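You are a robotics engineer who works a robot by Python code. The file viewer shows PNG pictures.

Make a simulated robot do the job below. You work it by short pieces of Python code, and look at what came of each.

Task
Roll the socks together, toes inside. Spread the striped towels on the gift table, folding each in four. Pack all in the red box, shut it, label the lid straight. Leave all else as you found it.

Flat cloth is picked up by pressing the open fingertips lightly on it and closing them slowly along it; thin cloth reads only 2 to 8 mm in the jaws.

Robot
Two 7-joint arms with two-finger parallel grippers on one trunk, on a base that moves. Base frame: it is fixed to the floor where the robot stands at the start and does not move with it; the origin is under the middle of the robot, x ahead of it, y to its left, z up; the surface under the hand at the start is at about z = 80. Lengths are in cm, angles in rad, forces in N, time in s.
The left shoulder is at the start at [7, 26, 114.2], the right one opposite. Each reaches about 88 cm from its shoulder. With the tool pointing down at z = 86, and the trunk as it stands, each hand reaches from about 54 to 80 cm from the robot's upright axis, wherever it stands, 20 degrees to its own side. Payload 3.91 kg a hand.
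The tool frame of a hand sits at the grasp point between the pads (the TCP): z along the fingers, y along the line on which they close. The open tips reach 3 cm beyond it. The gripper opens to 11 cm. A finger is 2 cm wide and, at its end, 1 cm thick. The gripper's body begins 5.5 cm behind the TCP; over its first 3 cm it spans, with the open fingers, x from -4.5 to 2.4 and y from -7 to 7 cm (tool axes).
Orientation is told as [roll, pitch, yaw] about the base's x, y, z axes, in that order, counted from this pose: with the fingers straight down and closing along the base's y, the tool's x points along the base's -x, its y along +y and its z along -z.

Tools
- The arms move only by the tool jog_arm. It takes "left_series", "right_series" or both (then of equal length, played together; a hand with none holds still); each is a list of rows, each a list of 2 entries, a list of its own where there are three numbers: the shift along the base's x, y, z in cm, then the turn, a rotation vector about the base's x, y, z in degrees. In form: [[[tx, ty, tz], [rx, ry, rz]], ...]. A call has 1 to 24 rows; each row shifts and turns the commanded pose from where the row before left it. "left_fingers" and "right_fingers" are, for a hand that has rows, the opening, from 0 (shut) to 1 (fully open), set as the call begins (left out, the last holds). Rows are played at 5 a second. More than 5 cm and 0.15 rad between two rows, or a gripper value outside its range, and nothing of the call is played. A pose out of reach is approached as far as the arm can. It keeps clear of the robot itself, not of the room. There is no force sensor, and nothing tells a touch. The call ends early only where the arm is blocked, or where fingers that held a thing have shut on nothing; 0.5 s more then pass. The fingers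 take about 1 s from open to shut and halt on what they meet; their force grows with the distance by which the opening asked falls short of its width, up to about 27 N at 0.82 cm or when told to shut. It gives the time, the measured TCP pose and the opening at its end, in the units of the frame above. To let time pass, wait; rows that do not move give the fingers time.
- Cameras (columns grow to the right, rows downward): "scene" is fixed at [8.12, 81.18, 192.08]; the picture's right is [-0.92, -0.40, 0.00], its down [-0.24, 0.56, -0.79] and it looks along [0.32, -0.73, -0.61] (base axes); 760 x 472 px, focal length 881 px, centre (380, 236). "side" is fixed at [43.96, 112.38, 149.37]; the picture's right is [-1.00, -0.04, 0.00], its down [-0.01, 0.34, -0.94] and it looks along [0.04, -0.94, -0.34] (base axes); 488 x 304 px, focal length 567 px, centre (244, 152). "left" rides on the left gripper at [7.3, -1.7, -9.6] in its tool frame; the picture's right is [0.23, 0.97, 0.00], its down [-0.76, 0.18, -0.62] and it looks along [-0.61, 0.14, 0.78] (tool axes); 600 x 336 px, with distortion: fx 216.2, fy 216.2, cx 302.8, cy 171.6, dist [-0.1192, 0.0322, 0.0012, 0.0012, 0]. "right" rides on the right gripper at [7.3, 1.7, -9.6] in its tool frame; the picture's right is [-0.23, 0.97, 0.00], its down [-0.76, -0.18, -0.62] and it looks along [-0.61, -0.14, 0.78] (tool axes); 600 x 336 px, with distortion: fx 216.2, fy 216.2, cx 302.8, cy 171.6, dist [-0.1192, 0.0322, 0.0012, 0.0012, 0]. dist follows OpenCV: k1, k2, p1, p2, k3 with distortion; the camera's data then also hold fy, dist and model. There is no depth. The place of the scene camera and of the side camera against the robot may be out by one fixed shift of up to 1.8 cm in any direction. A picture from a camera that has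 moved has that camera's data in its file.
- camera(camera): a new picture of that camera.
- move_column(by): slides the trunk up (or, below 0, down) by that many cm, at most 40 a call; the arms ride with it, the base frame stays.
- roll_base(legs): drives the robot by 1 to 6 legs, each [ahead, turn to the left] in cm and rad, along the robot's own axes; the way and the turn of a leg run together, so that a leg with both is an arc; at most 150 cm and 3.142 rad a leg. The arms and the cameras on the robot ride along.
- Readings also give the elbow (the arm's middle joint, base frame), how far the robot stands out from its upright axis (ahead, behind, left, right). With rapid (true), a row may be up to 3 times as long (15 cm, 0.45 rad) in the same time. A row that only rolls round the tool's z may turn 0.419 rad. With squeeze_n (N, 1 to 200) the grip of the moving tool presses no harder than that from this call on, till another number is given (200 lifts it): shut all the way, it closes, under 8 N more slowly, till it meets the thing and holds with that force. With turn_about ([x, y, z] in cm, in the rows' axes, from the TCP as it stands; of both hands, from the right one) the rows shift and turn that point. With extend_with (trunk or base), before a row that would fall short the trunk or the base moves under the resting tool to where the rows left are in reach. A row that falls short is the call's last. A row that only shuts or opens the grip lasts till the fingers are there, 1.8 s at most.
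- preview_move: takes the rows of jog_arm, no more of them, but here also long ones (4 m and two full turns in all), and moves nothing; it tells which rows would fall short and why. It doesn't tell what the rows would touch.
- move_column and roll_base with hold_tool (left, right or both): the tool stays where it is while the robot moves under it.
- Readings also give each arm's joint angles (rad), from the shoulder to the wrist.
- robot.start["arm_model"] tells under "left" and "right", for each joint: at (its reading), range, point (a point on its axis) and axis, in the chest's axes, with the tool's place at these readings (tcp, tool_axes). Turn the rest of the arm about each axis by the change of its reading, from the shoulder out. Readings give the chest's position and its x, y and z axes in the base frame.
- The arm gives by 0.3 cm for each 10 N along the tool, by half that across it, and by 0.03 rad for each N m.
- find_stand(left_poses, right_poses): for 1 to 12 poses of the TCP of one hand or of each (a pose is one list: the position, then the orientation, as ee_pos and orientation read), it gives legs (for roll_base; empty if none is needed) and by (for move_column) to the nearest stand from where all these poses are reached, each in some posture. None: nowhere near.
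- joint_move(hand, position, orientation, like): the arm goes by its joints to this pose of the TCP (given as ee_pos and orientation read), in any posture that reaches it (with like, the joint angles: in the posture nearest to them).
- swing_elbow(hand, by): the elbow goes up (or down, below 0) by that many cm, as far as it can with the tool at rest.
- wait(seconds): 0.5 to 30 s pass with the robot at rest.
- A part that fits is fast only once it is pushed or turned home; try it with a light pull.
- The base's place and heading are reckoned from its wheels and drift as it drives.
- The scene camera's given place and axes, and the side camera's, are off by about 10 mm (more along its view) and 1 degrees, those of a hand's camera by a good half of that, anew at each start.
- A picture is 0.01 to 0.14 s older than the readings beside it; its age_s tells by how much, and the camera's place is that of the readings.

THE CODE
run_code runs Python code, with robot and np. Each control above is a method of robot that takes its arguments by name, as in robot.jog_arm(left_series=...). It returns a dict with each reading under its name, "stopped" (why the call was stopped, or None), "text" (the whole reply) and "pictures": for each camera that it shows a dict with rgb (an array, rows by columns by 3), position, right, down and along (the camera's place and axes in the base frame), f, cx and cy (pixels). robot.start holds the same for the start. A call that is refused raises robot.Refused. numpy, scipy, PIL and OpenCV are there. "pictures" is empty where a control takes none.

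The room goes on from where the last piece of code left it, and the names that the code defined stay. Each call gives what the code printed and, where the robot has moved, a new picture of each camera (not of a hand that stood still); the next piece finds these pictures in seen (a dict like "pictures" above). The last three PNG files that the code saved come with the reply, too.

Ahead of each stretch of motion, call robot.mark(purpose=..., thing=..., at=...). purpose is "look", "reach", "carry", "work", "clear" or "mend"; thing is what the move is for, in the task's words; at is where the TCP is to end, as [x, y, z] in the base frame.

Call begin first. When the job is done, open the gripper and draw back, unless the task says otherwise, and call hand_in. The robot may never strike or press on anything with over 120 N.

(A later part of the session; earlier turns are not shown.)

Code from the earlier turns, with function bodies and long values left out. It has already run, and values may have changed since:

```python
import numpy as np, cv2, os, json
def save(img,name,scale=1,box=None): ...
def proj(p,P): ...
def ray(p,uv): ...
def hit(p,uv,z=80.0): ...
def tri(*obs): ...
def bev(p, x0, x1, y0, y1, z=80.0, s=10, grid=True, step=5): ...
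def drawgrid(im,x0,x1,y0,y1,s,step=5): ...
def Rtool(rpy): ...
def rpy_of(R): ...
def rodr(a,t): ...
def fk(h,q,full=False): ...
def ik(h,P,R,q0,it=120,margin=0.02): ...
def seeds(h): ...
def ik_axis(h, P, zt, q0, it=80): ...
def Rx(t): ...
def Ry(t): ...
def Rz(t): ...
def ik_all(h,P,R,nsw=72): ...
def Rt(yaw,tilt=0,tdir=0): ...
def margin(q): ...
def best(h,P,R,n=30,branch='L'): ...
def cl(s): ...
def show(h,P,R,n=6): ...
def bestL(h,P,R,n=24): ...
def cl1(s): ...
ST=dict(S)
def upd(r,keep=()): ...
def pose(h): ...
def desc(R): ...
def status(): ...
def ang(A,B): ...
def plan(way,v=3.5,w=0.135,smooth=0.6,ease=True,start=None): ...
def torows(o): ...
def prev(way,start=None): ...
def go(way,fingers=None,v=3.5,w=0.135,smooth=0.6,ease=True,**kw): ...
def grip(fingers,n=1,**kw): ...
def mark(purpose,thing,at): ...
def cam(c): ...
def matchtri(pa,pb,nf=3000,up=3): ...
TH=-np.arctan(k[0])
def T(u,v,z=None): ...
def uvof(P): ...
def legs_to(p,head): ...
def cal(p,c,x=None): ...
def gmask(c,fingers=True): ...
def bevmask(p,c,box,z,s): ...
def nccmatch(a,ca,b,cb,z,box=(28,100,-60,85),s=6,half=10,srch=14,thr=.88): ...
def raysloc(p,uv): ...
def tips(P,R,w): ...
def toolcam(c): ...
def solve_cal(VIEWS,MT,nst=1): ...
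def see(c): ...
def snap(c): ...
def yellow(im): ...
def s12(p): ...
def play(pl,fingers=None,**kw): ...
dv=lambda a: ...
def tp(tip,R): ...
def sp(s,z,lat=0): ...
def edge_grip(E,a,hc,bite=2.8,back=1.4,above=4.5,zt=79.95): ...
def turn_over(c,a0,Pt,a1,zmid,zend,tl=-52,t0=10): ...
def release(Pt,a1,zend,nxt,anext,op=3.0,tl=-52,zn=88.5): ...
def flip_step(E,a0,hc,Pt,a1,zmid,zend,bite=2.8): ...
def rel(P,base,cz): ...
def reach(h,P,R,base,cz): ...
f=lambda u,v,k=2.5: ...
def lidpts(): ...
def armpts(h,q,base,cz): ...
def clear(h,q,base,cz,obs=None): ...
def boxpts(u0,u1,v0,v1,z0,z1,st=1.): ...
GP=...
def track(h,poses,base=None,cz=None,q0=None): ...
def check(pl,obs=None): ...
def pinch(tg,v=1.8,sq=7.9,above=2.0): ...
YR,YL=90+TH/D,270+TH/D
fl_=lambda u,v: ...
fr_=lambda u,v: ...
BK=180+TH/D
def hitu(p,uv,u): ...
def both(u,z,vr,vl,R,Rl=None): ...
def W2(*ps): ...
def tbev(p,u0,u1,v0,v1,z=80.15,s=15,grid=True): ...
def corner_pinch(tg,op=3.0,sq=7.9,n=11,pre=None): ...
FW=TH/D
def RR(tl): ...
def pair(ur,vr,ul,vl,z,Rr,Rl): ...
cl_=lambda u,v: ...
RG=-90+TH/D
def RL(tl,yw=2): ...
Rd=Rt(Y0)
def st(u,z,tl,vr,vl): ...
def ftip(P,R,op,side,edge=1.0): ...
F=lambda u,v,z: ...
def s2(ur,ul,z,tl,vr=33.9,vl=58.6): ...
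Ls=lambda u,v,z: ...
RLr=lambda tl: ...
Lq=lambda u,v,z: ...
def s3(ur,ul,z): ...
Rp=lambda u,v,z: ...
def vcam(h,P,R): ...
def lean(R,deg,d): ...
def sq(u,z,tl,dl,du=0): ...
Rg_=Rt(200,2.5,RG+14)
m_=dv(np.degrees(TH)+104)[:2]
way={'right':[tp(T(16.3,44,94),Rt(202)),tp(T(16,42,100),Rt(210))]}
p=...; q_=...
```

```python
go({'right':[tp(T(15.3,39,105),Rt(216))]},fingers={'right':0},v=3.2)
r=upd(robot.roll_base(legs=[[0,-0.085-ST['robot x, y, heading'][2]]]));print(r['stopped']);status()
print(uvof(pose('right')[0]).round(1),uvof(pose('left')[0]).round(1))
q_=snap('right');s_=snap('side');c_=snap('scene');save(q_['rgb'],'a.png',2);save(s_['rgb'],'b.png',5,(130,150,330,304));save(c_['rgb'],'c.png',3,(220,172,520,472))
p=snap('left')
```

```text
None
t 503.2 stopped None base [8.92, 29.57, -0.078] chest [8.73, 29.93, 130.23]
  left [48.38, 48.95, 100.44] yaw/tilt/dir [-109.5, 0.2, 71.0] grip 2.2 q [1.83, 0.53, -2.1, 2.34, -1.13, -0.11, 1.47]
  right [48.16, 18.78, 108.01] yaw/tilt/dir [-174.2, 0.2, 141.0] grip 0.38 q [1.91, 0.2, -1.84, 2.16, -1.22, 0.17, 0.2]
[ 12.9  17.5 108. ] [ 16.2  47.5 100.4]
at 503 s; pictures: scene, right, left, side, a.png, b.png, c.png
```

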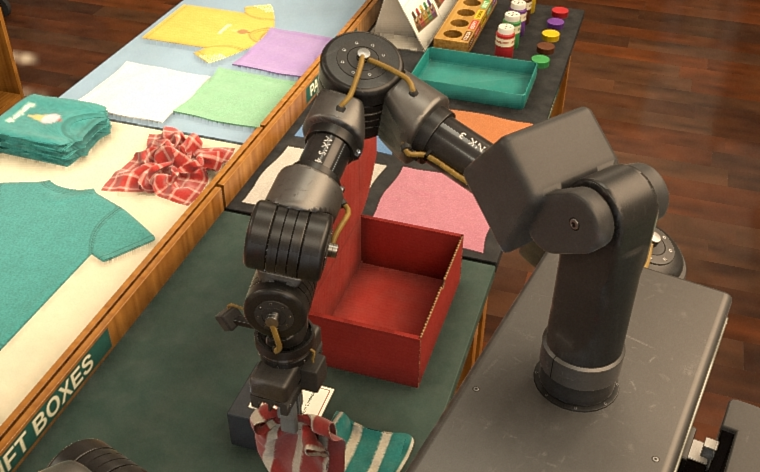

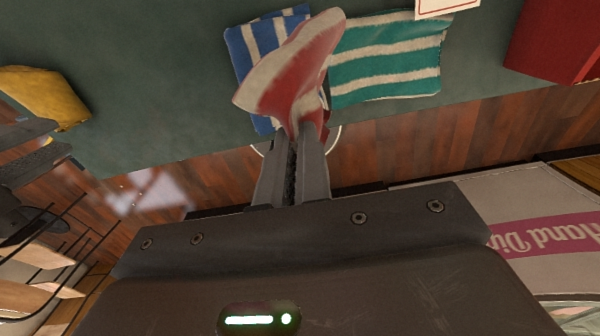

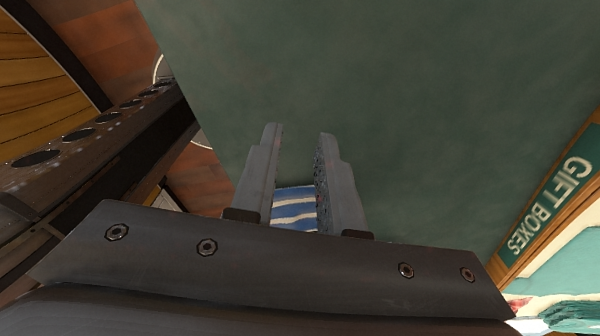

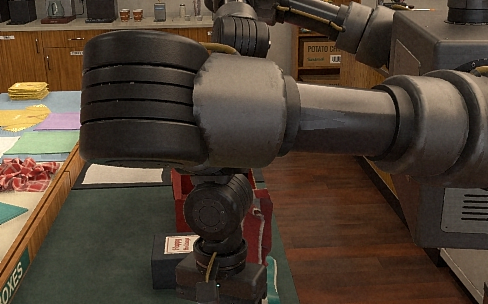

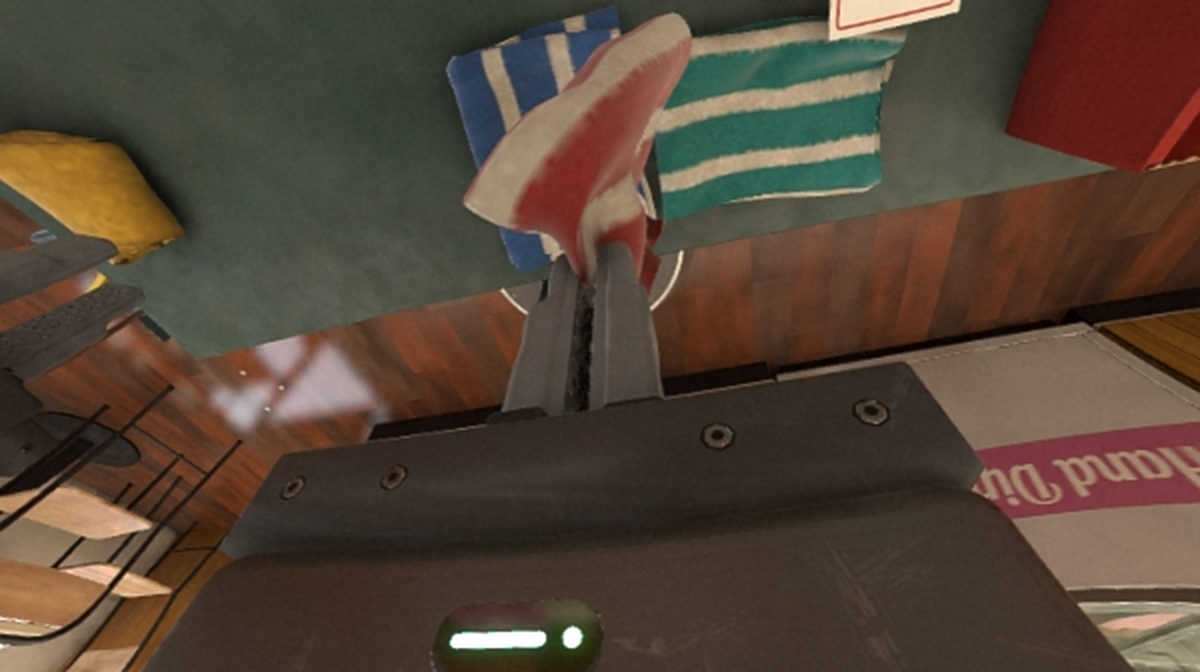

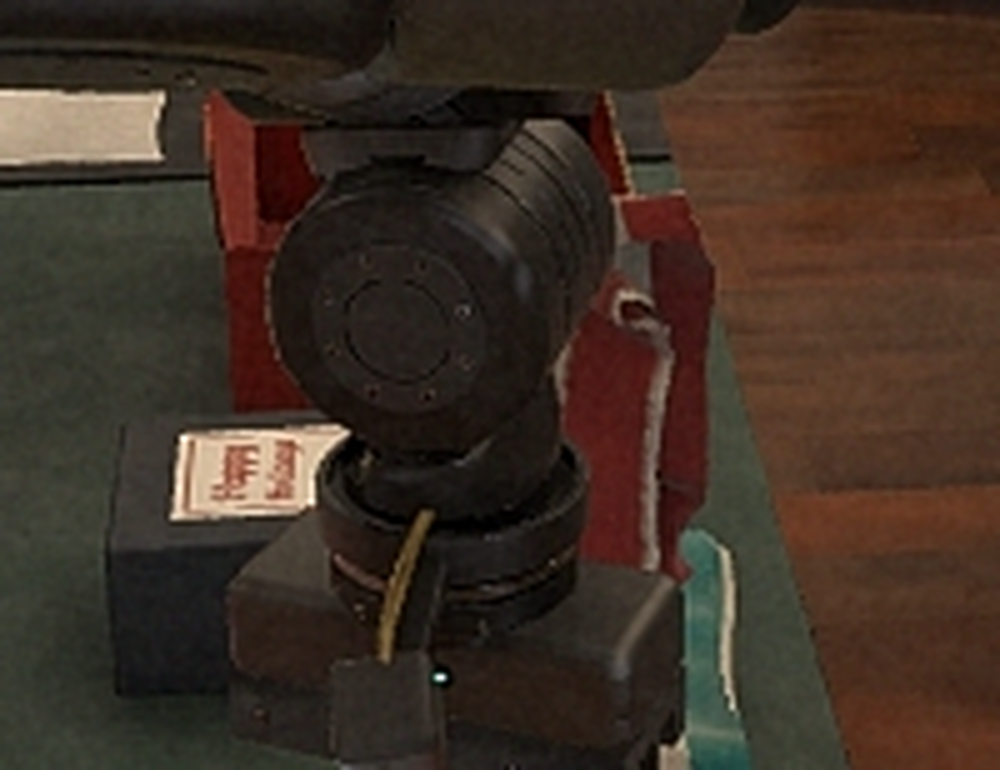

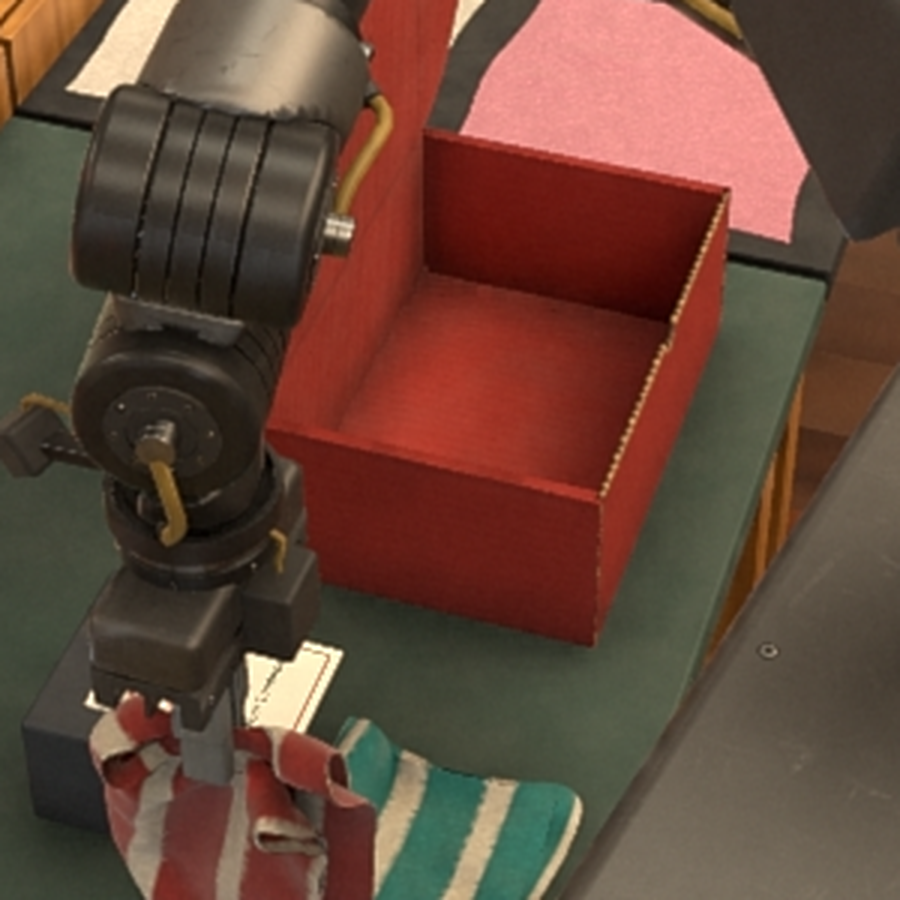

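```python
way={'right':[tp(T(13,6,109),Rd),tp(T(13.5,-14,109.6),Rd),tp(T(14,-25,109),Rd),tp(T(14.3,-34,104.5),Rd)]}
pl=plan(way,v=4.2,smooth=.9);check(pl)
w2={'right':way['right']+[tp(T(14.8,-42,98.5),Rt(186,4,FW)),tp(T(15,-38.5,95),Rt(186,4,FW)),tp(T(15,-24.5,83),Rt(186,4,FW)),tp(T(15,-20.5,84),Rd),tp(T(14,-20,95),Rd)]}
check(plan(w2))
if 'every row' in prev(w2):
    play(pl,{'right':0});status()
    q_=snap('right');s_=snap('side');c_=snap('scene');save(q_['rgb'],'a.png',2);save(tbev(q_,-5,35,-55,-5,91.3,16),'b.png',1);save(c_['rgb'],'c.png',4,(270,140,500,400))
```

```text
right rows 14 hand clearance 1.5 arm axis clearance 11.7 ik ok True
right rows 31 hand clearance 0.5 arm axis clearance 4.1 ik ok True
preview: every row is in reach
t 506.8 stopped None base [8.92, 29.57, -0.078] chest [8.72, 29.99, 130.24]
  left [48.38, 49.0, 100.43] yaw/tilt/dir [-109.5, 0.1, 71.0] grip 2.2 q [1.83, 0.53, -2.1, 2.34, -1.13, -0.11, 1.47]
  right [54.93, -32.32, 107.49] yaw/tilt/dir [-174.1, 0.1, -84.0] grip 0.38 q [2.09, 1.01, -2.39, 1.33, -1.27, 0.34, -1.48]
at 508 s; pictures: scene, right, side, a.png, b.png, c.png
```

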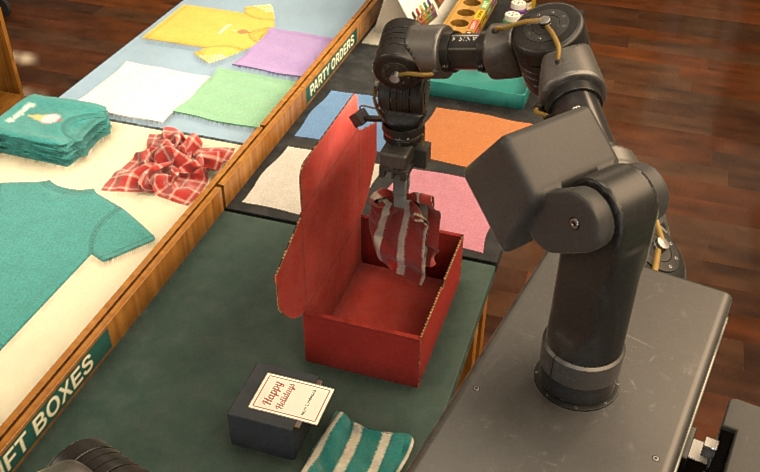

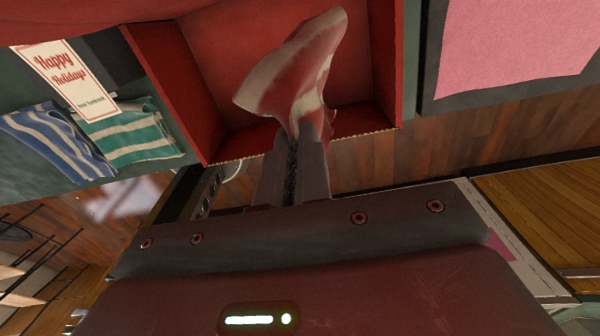

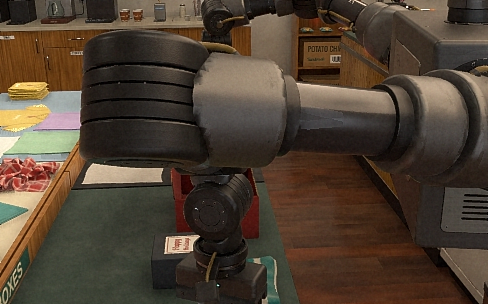

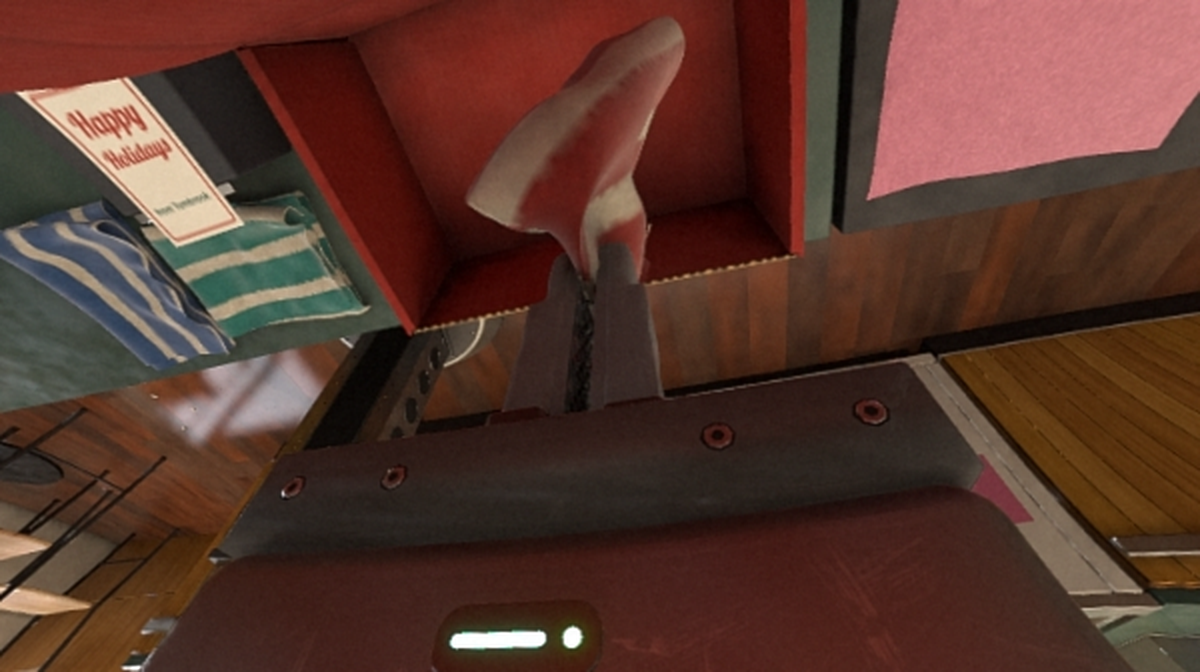

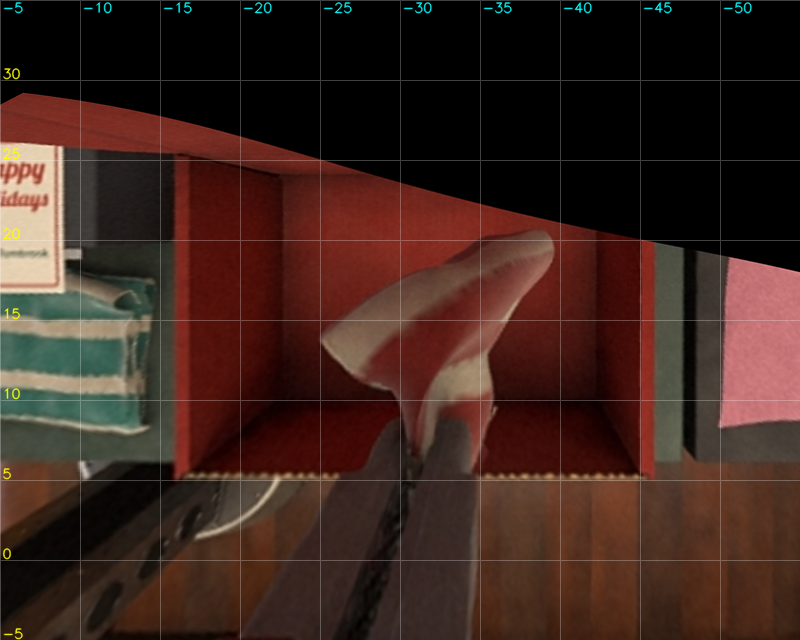

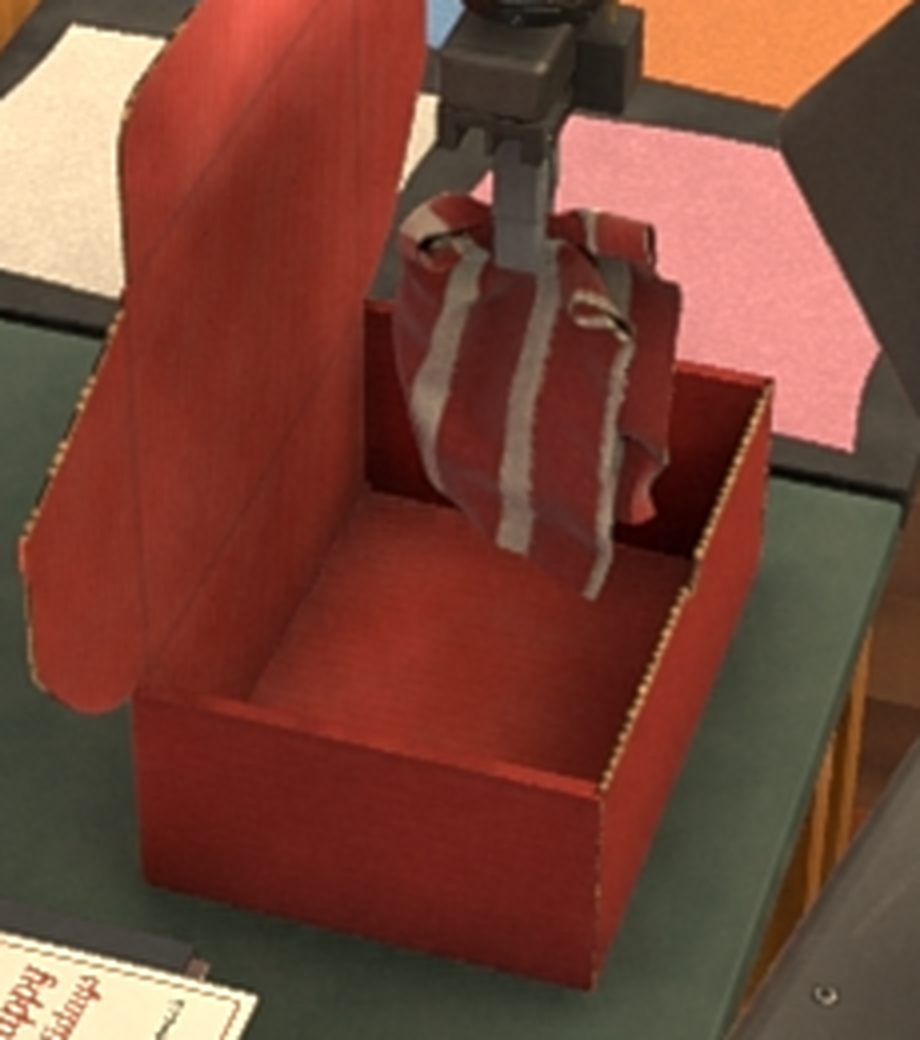

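```python
def hitv(p,uv,v):
    o=uvof(np.asarray(p['position'],float));d=uvof(np.asarray(p['position'],float)+ray(p,uv))-o;return o+d*(v-o[1])/d[1]
for nm,uv in [('base corner',(270+592/4,140+598/4)),('third',(270+648/4,140+522/4)),('tip',(270+520/4,140+268/4)),('spine bottom',(270+440/4,140+485/4))]:
    print(nm,[hitv(c_,uv,v_).round(1).tolist() for v_ in (-31,-33,-36,-38)])
print([uvof(hit(q_,(334,9),z)).round(1).tolist() for z in (88,90,92,94)])
print(GP.min(0),GP.max(0),len(GP))
```

```text
base corner [[9.6, -31.0, 88.6], [10.1, -33.0, 86.8], [10.9, -36.0, 84.1], [11.4, -38.0, 82.3]]
third [[7.2, -31.0, 93.6], [7.7, -33.0, 91.9], [8.4, -36.0, 89.4], [8.9, -38.0, 87.6]]
tip [[13.2, -31.0, 105.9], [13.8, -33.0, 104.4], [14.6, -36.0, 102.2], [15.2, -38.0, 100.7]]
spine bottom [[16.7, -31.0, 93.4], [17.4, -33.0, 91.6], [18.3, -36.0, 89.1], [19.0, -38.0, 87.4]]
[[20.4, -39.4, 88.0], [20.4, -39.1, 90.0], [20.5, -38.9, 92.0], [20.5, -38.7, 94.0]]
[ -4.5  -7.  -12. ] [10.3  7.  -5.5] 66
at 508 s; pictures: none, as the robot has not moved
```

```python
Rb4=Rt(186,4,FW)
way={'right':[tp(T(14.8,-40.5,100),Rb4),tp(T(15,-38,97),Rb4),tp(T(15.2,-30.5,89.8),Rb4),tp(T(15.2,-24.7,84),Rb4)]}
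pl=plan(way,v=[2.8,2.4,2.6,2.2],smooth=.7);check(pl)
play(pl,{'right':0});status()
q_=snap('right');c_=snap('scene');save(q_['rgb'],'a.png',2);save(tbev(q_,0,30,-50,-10,80.6,22),'b.png',1);save(c_['rgb'],'c.png',4,(270,140,500,400))
```

```text
right rows 14 hand clearance 0.4 arm axis clearance 4.6 ik ok True
t 512.2 stopped None base [8.92, 29.57, -0.078] chest [8.73, 29.97, 130.19]
  left [48.38, 48.98, 100.43] yaw/tilt/dir [-109.5, 0.2, 71.0] grip 2.2 q [1.83, 0.53, -2.1, 2.34, -1.13, -0.11, 1.47]
  right [54.68, -22.93, 86.94] yaw/tilt/dir [-174.3, 4.1, 6.0] grip 0.38 q [1.48, 1.0, -2.09, 1.48, -0.91, -0.02, -1.25]
at 512 s; pictures: scene, right, side, a.png, b.png, c.png
```

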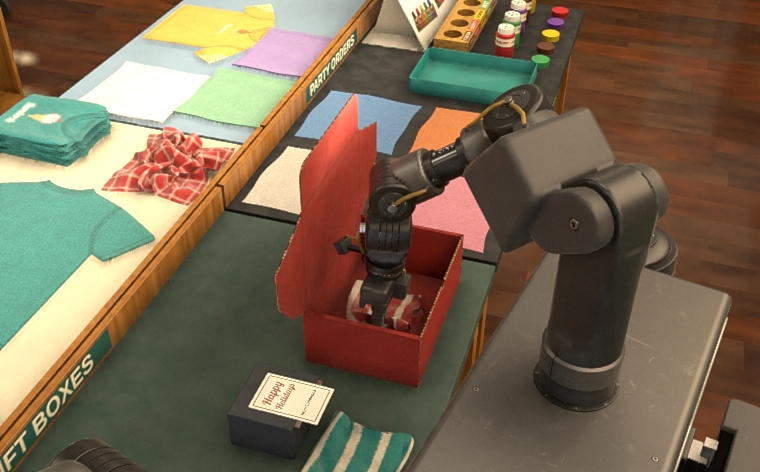

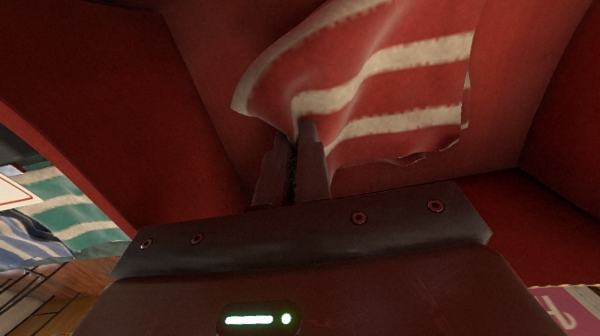

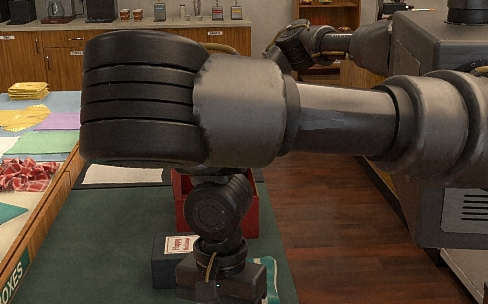

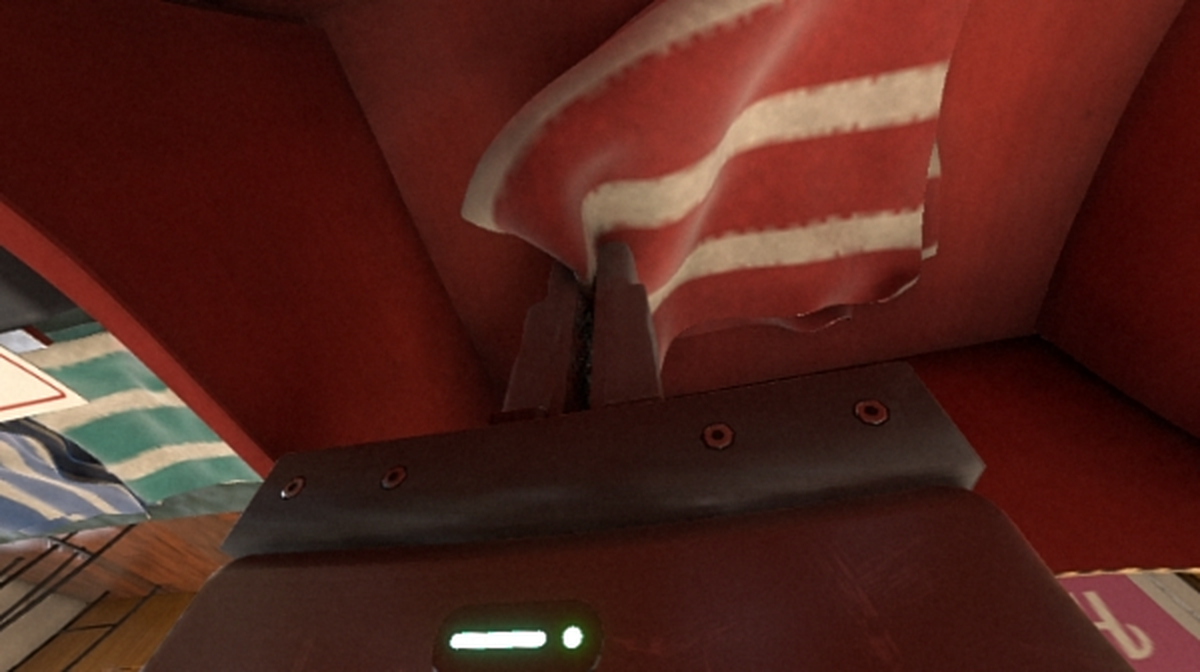

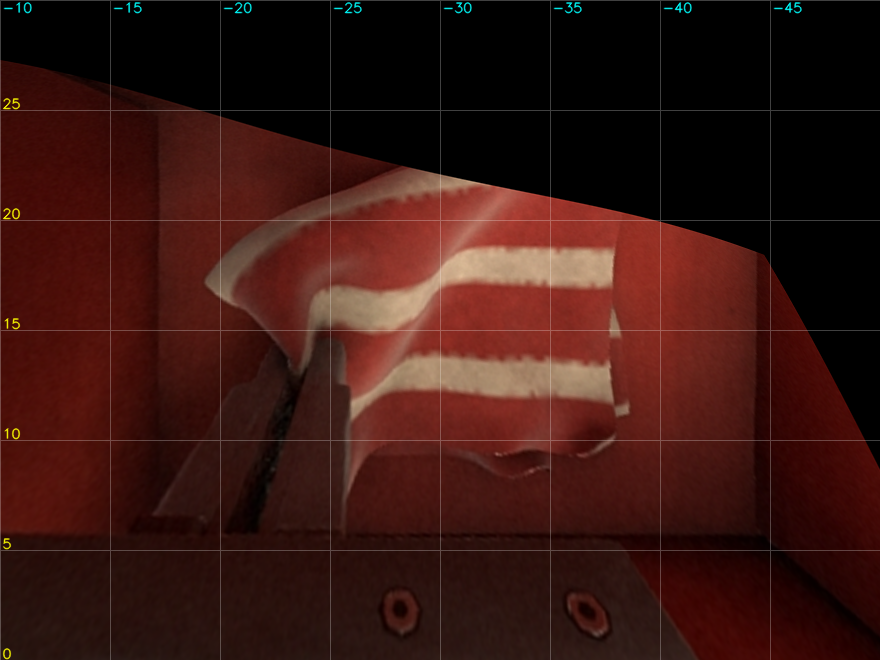

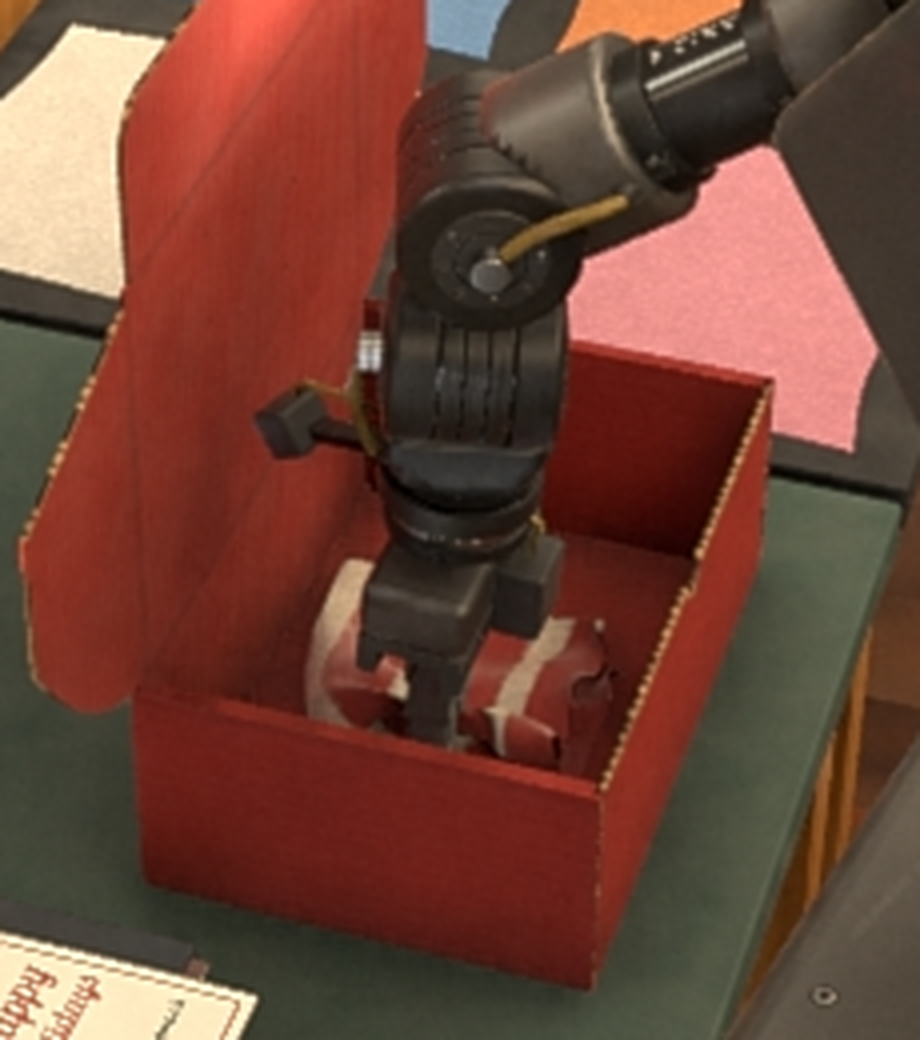

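```python
go({'right':[tp(T(15,-26.2,81.9),Rb4)]},fingers={'right':0},v=1.3)
mark('clear','red striped towel',T(13,-18,99))
grip({'right':3.2},n=2)
q_=snap('right');c_=snap('scene');save(q_['rgb'],'a.png',2);save(tbev(q_,0,30,-50,-10,80.6,22),'b.png',1);save(c_['rgb'],'c.png',6,(300,240,470,370))
```

```text
at 514 s; pictures: scene, right, side, a.png, b.png, c.png
```

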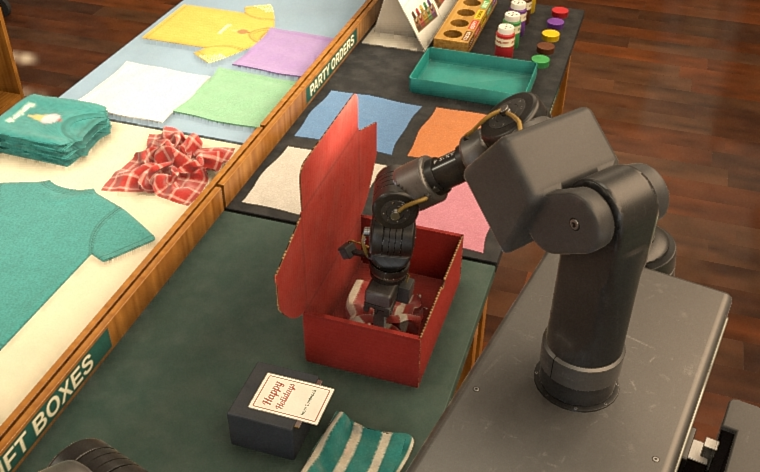

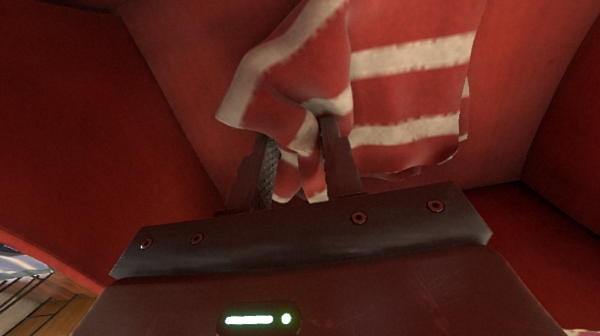

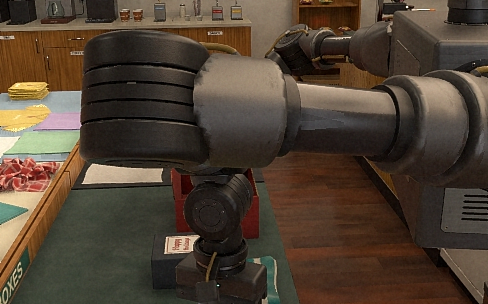

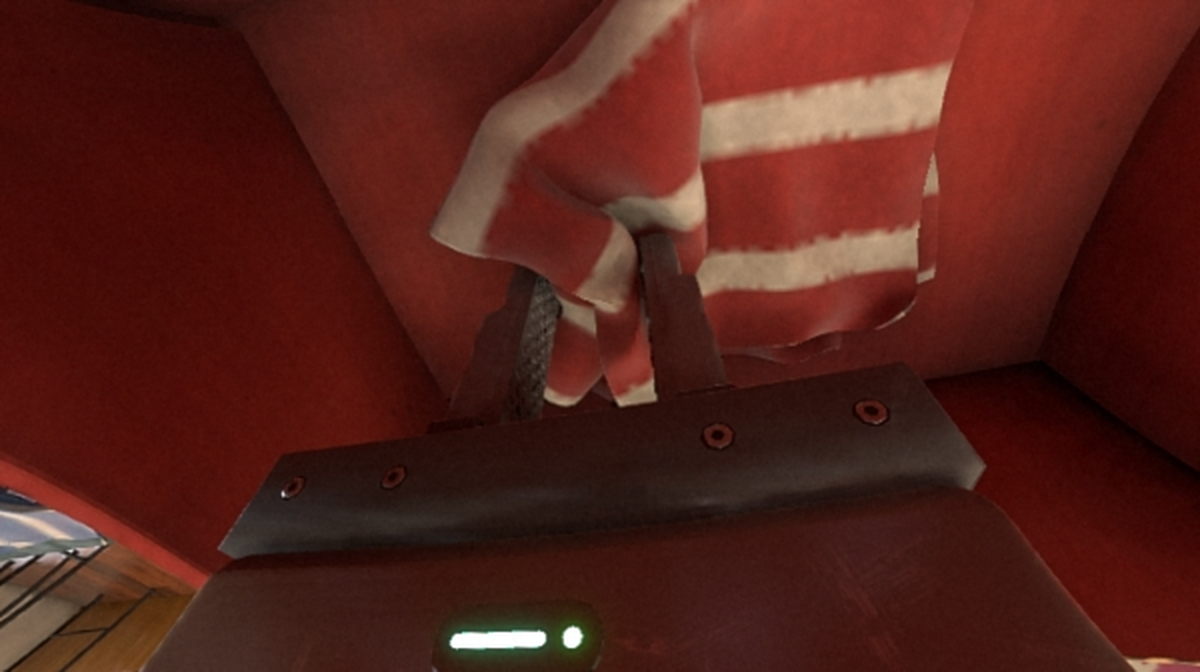

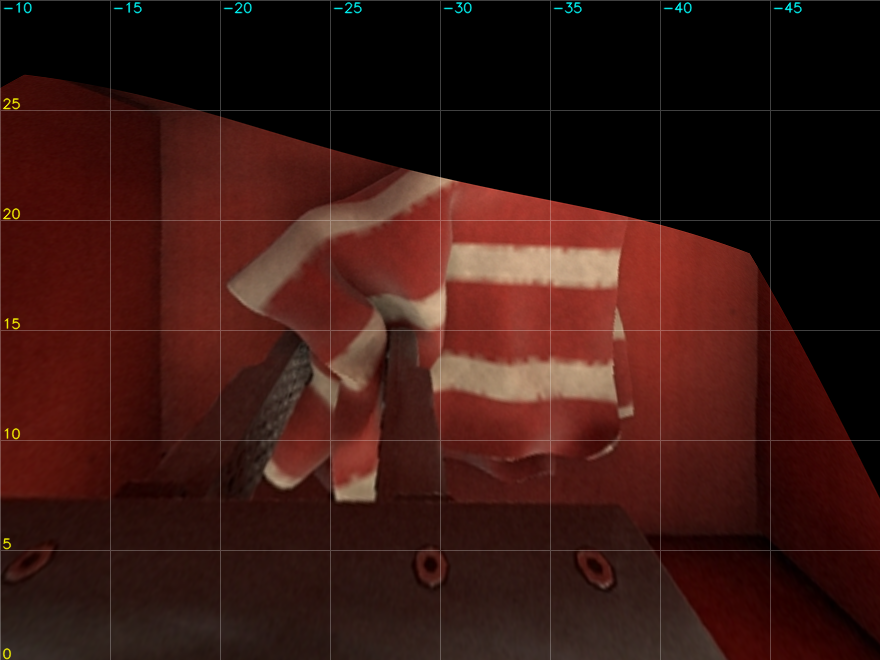

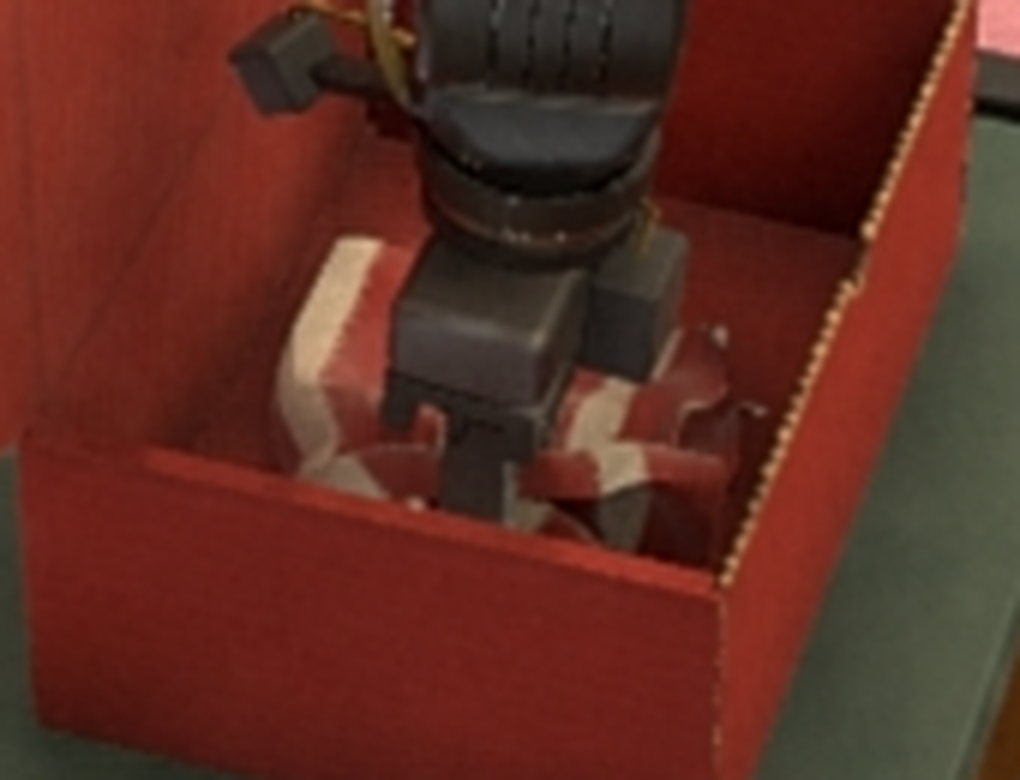

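```python
way={'right':[tp(T(15,-24.9,82.0),Rb4),tp(T(15,-24.2,83.3),Rb4),tp(T(15,-21.2,83.5),Rb4),tp(T(14.6,-21.6,88),Rb4),tp(T(14,-24,95),Rd)]}
pl=plan(way,v=[1.0,1.0,1.2,2.5,3.5],smooth=.4);check(pl)
play(pl,{'right':2.6});status()
q_=snap('right');c_=snap('scene');save(q_['rgb'],'a.png',2);save(tbev(q_,0,30,-50,-10,81,22),'b.png',1);save(c_['rgb'],'c.png',6,(300,240,470,370))
```

```text
right rows 11 hand clearance 0.2 arm axis clearance 2.5 ik ok True
t 516.9 stopped None base [8.92, 29.57, -0.078] chest [8.73, 29.97, 130.34]
  left [48.37, 48.98, 100.43] yaw/tilt/dir [-109.5, 0.2, 71.0] grip 2.2 q [1.83, 0.52, -2.11, 2.34, -1.13, -0.11, 1.47]
  right [53.57, -22.39, 98.01] yaw/tilt/dir [-174.2, 0.3, 6.0] grip 2.49 q [1.73, 1.05, -2.04, 1.64, -1.23, 0.05, -1.17]
at 517 s; pictures: scene, right, side, a.png, b.png, c.png
```

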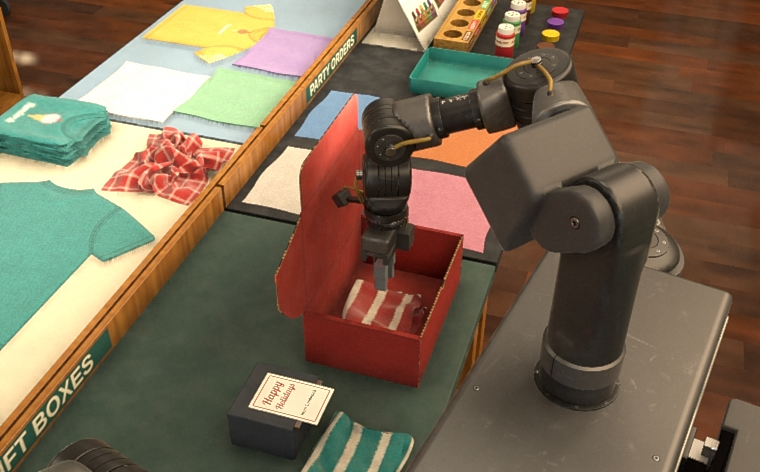

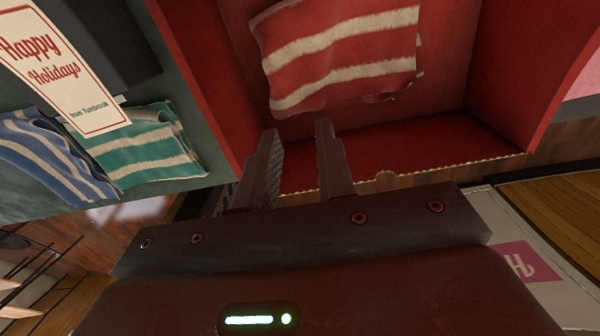

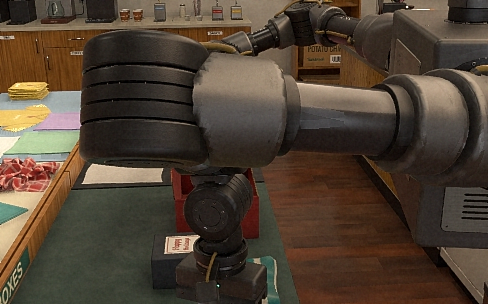

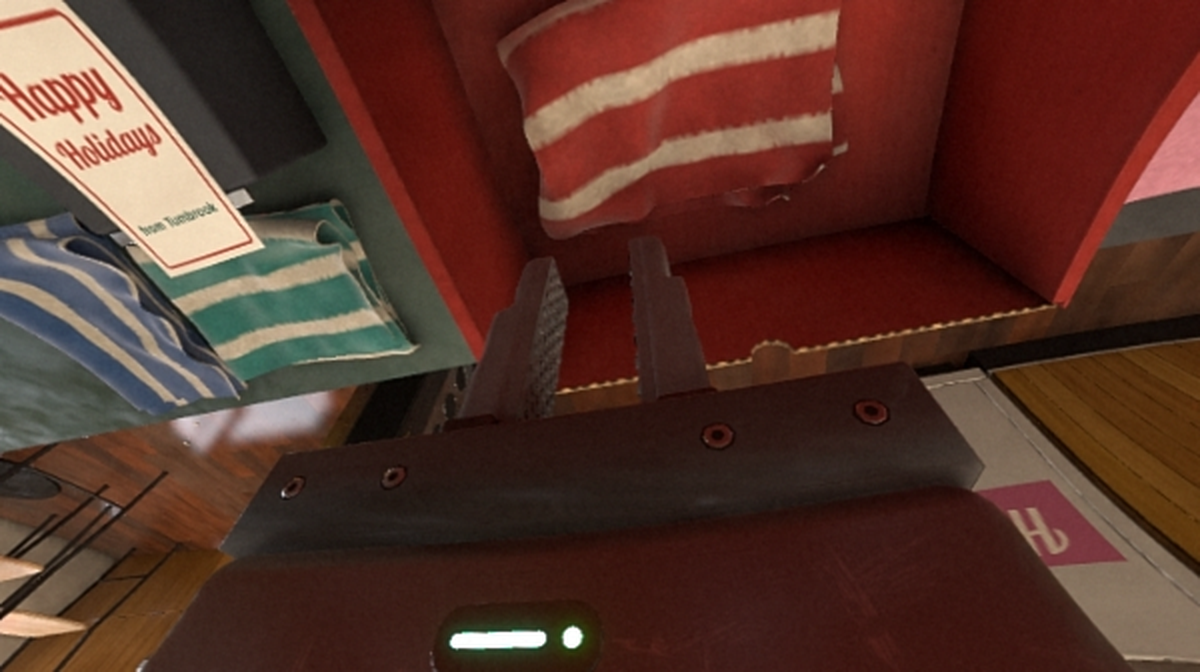

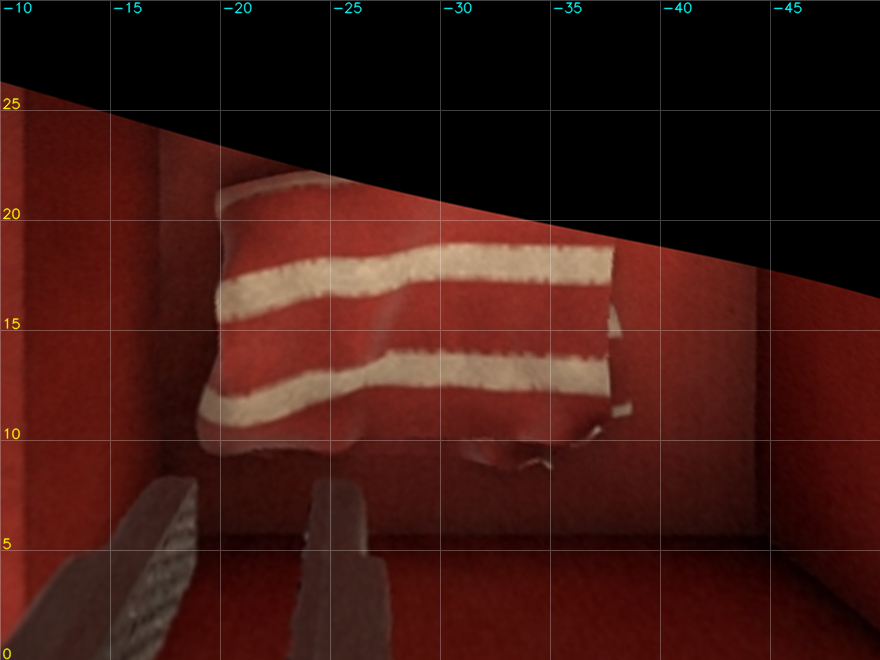

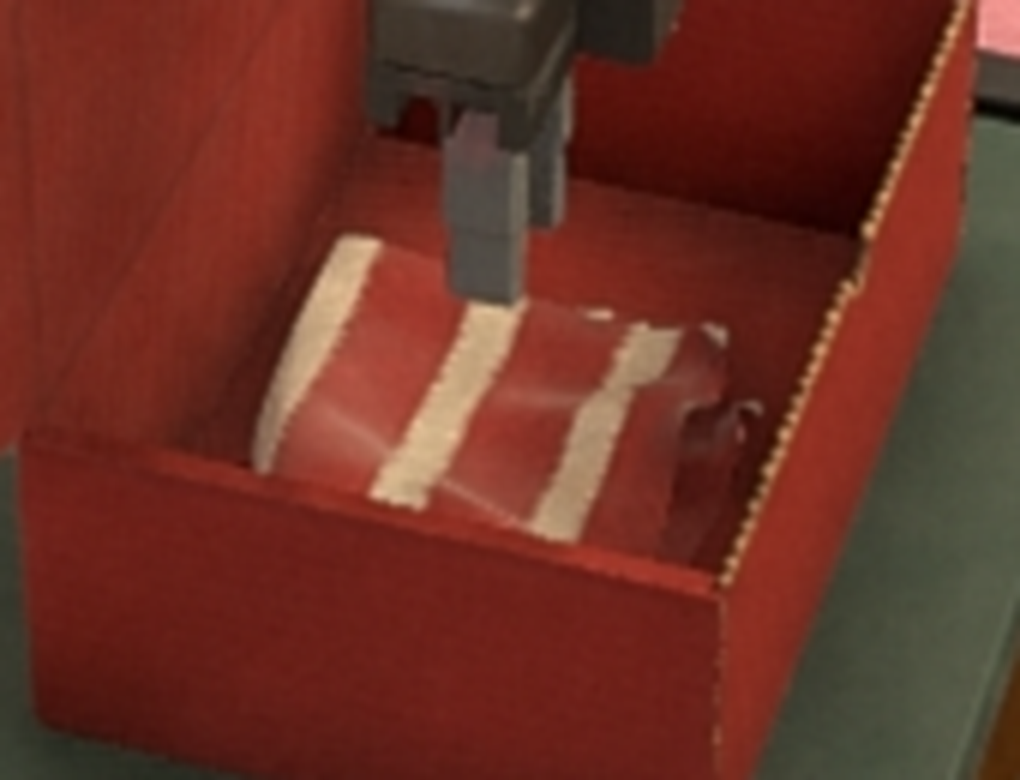

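```python
qo=vcam('right',*tp(T(15,-26.2,81.9),Rb4))
save(q_['rgb'],'a.png',12,(350,50,440,120));save(c_['rgb'],'b.png',16,(395,280,440,335))
X_,e_=tri((qo,(467.5,138.3)),(q_,(423.5,74.5)));print(uvof(X_),e_)
X_,e_=tri((qo,(519,167)),(q_,(464.3,109)));print(uvof(X_),e_)
X_,e_=tri((qo,(522,181)),(q_,(464.3,109)));print(uvof(X_),e_)
X_,e_=tri((c_,(426.5,308)),(q_,(395,100)));print('third',uvof(X_),e_)
```

```text
[ 10.11480628 -40.51365943  77.52      ] [0.18 0.18]
[  2.38519605 -49.70868666  74.65      ] [0.74 0.74]
[  4.0947456  -46.92156622  78.32      ] [0.3 0.3]
third [  8.75511148 -35.06241828  81.03      ] [0.17 0.17]
at 517 s; pictures: a.png, b.png
```

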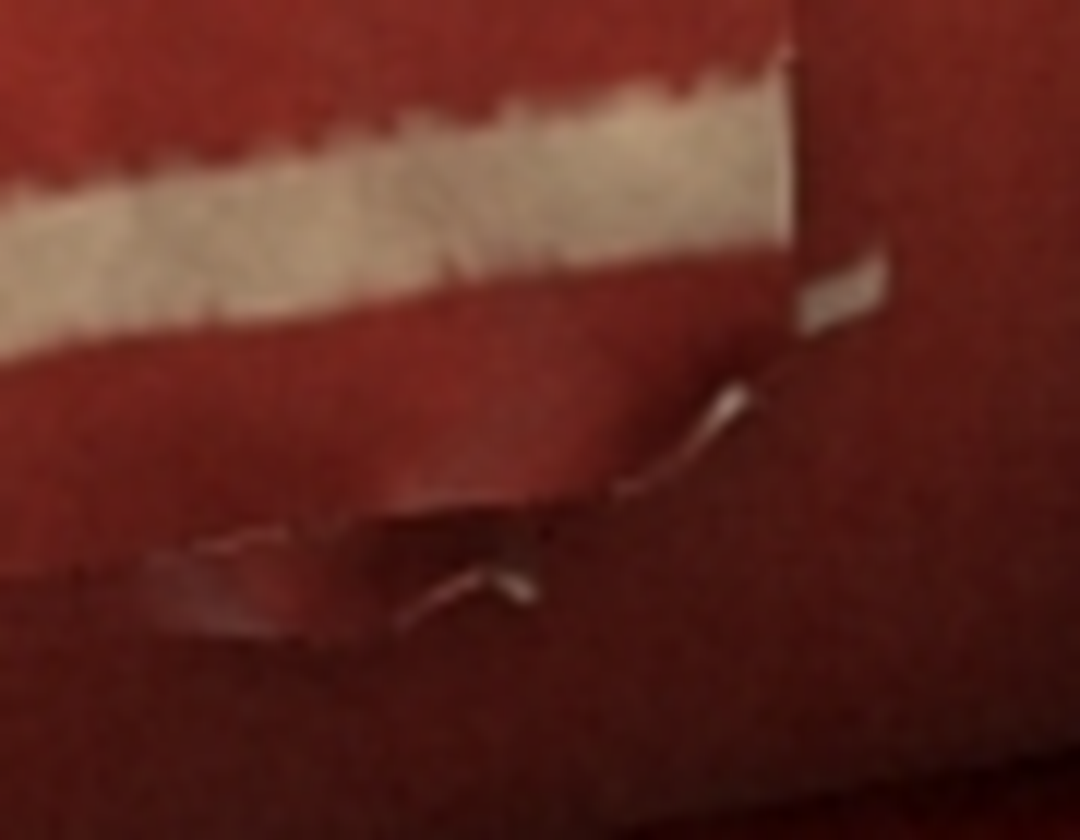

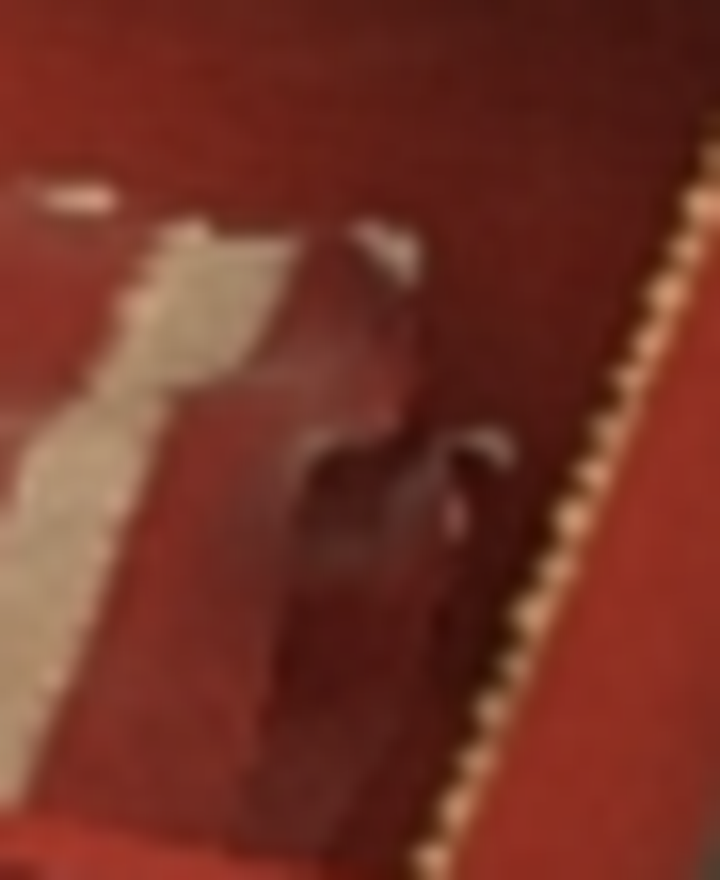

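```python
Rbl=Rt(YR,2.5,BK)
way={'right':[tp(T(13.5,-8,97),Rd),tp(T(15,6,96),Rt(155)),tp(T(18,19,90),Rt(110)),tp(T(19,22.3,86),Rbl)]}
pl=plan(way,v=4.3,w=.145,smooth=.9);check(pl)
if 'every row' in prev(way):
    mark('reach','blue striped towel',T(16.3,22.3,83.2))
    play(pl,{'right':6.2},squeeze_n=200);status()
    q_=snap('right');c_=snap('scene');save(q_['rgb'],'a.png',2);save(tbev(q_,-2,30,5,38,80.8,22),'b.png',1);save(c_['rgb'],'c.png',6,(300,240,470,370))
```

```text
right rows 16 hand clearance 1.7 arm axis clearance 12.0 ik ok True
preview: every row is in reach
t 520.6 stopped None base [8.92, 29.57, -0.078] chest [8.73, 29.98, 129.99]
  left [48.38, 48.99, 100.43] yaw/tilt/dir [-109.5, 0.2, 71.0] grip 2.2 q [1.84, 0.53, -2.1, 2.35, -1.13, -0.1, 1.47]
  right [53.83, 24.19, 88.97] yaw/tilt/dir [95.8, 2.5, -168.0] grip 6.18 q [1.43, 0.02, -1.9, 1.55, -1.25, -0.09, 1.35]
at 521 s; pictures: scene, right, side, a.png, b.png, c.png
```

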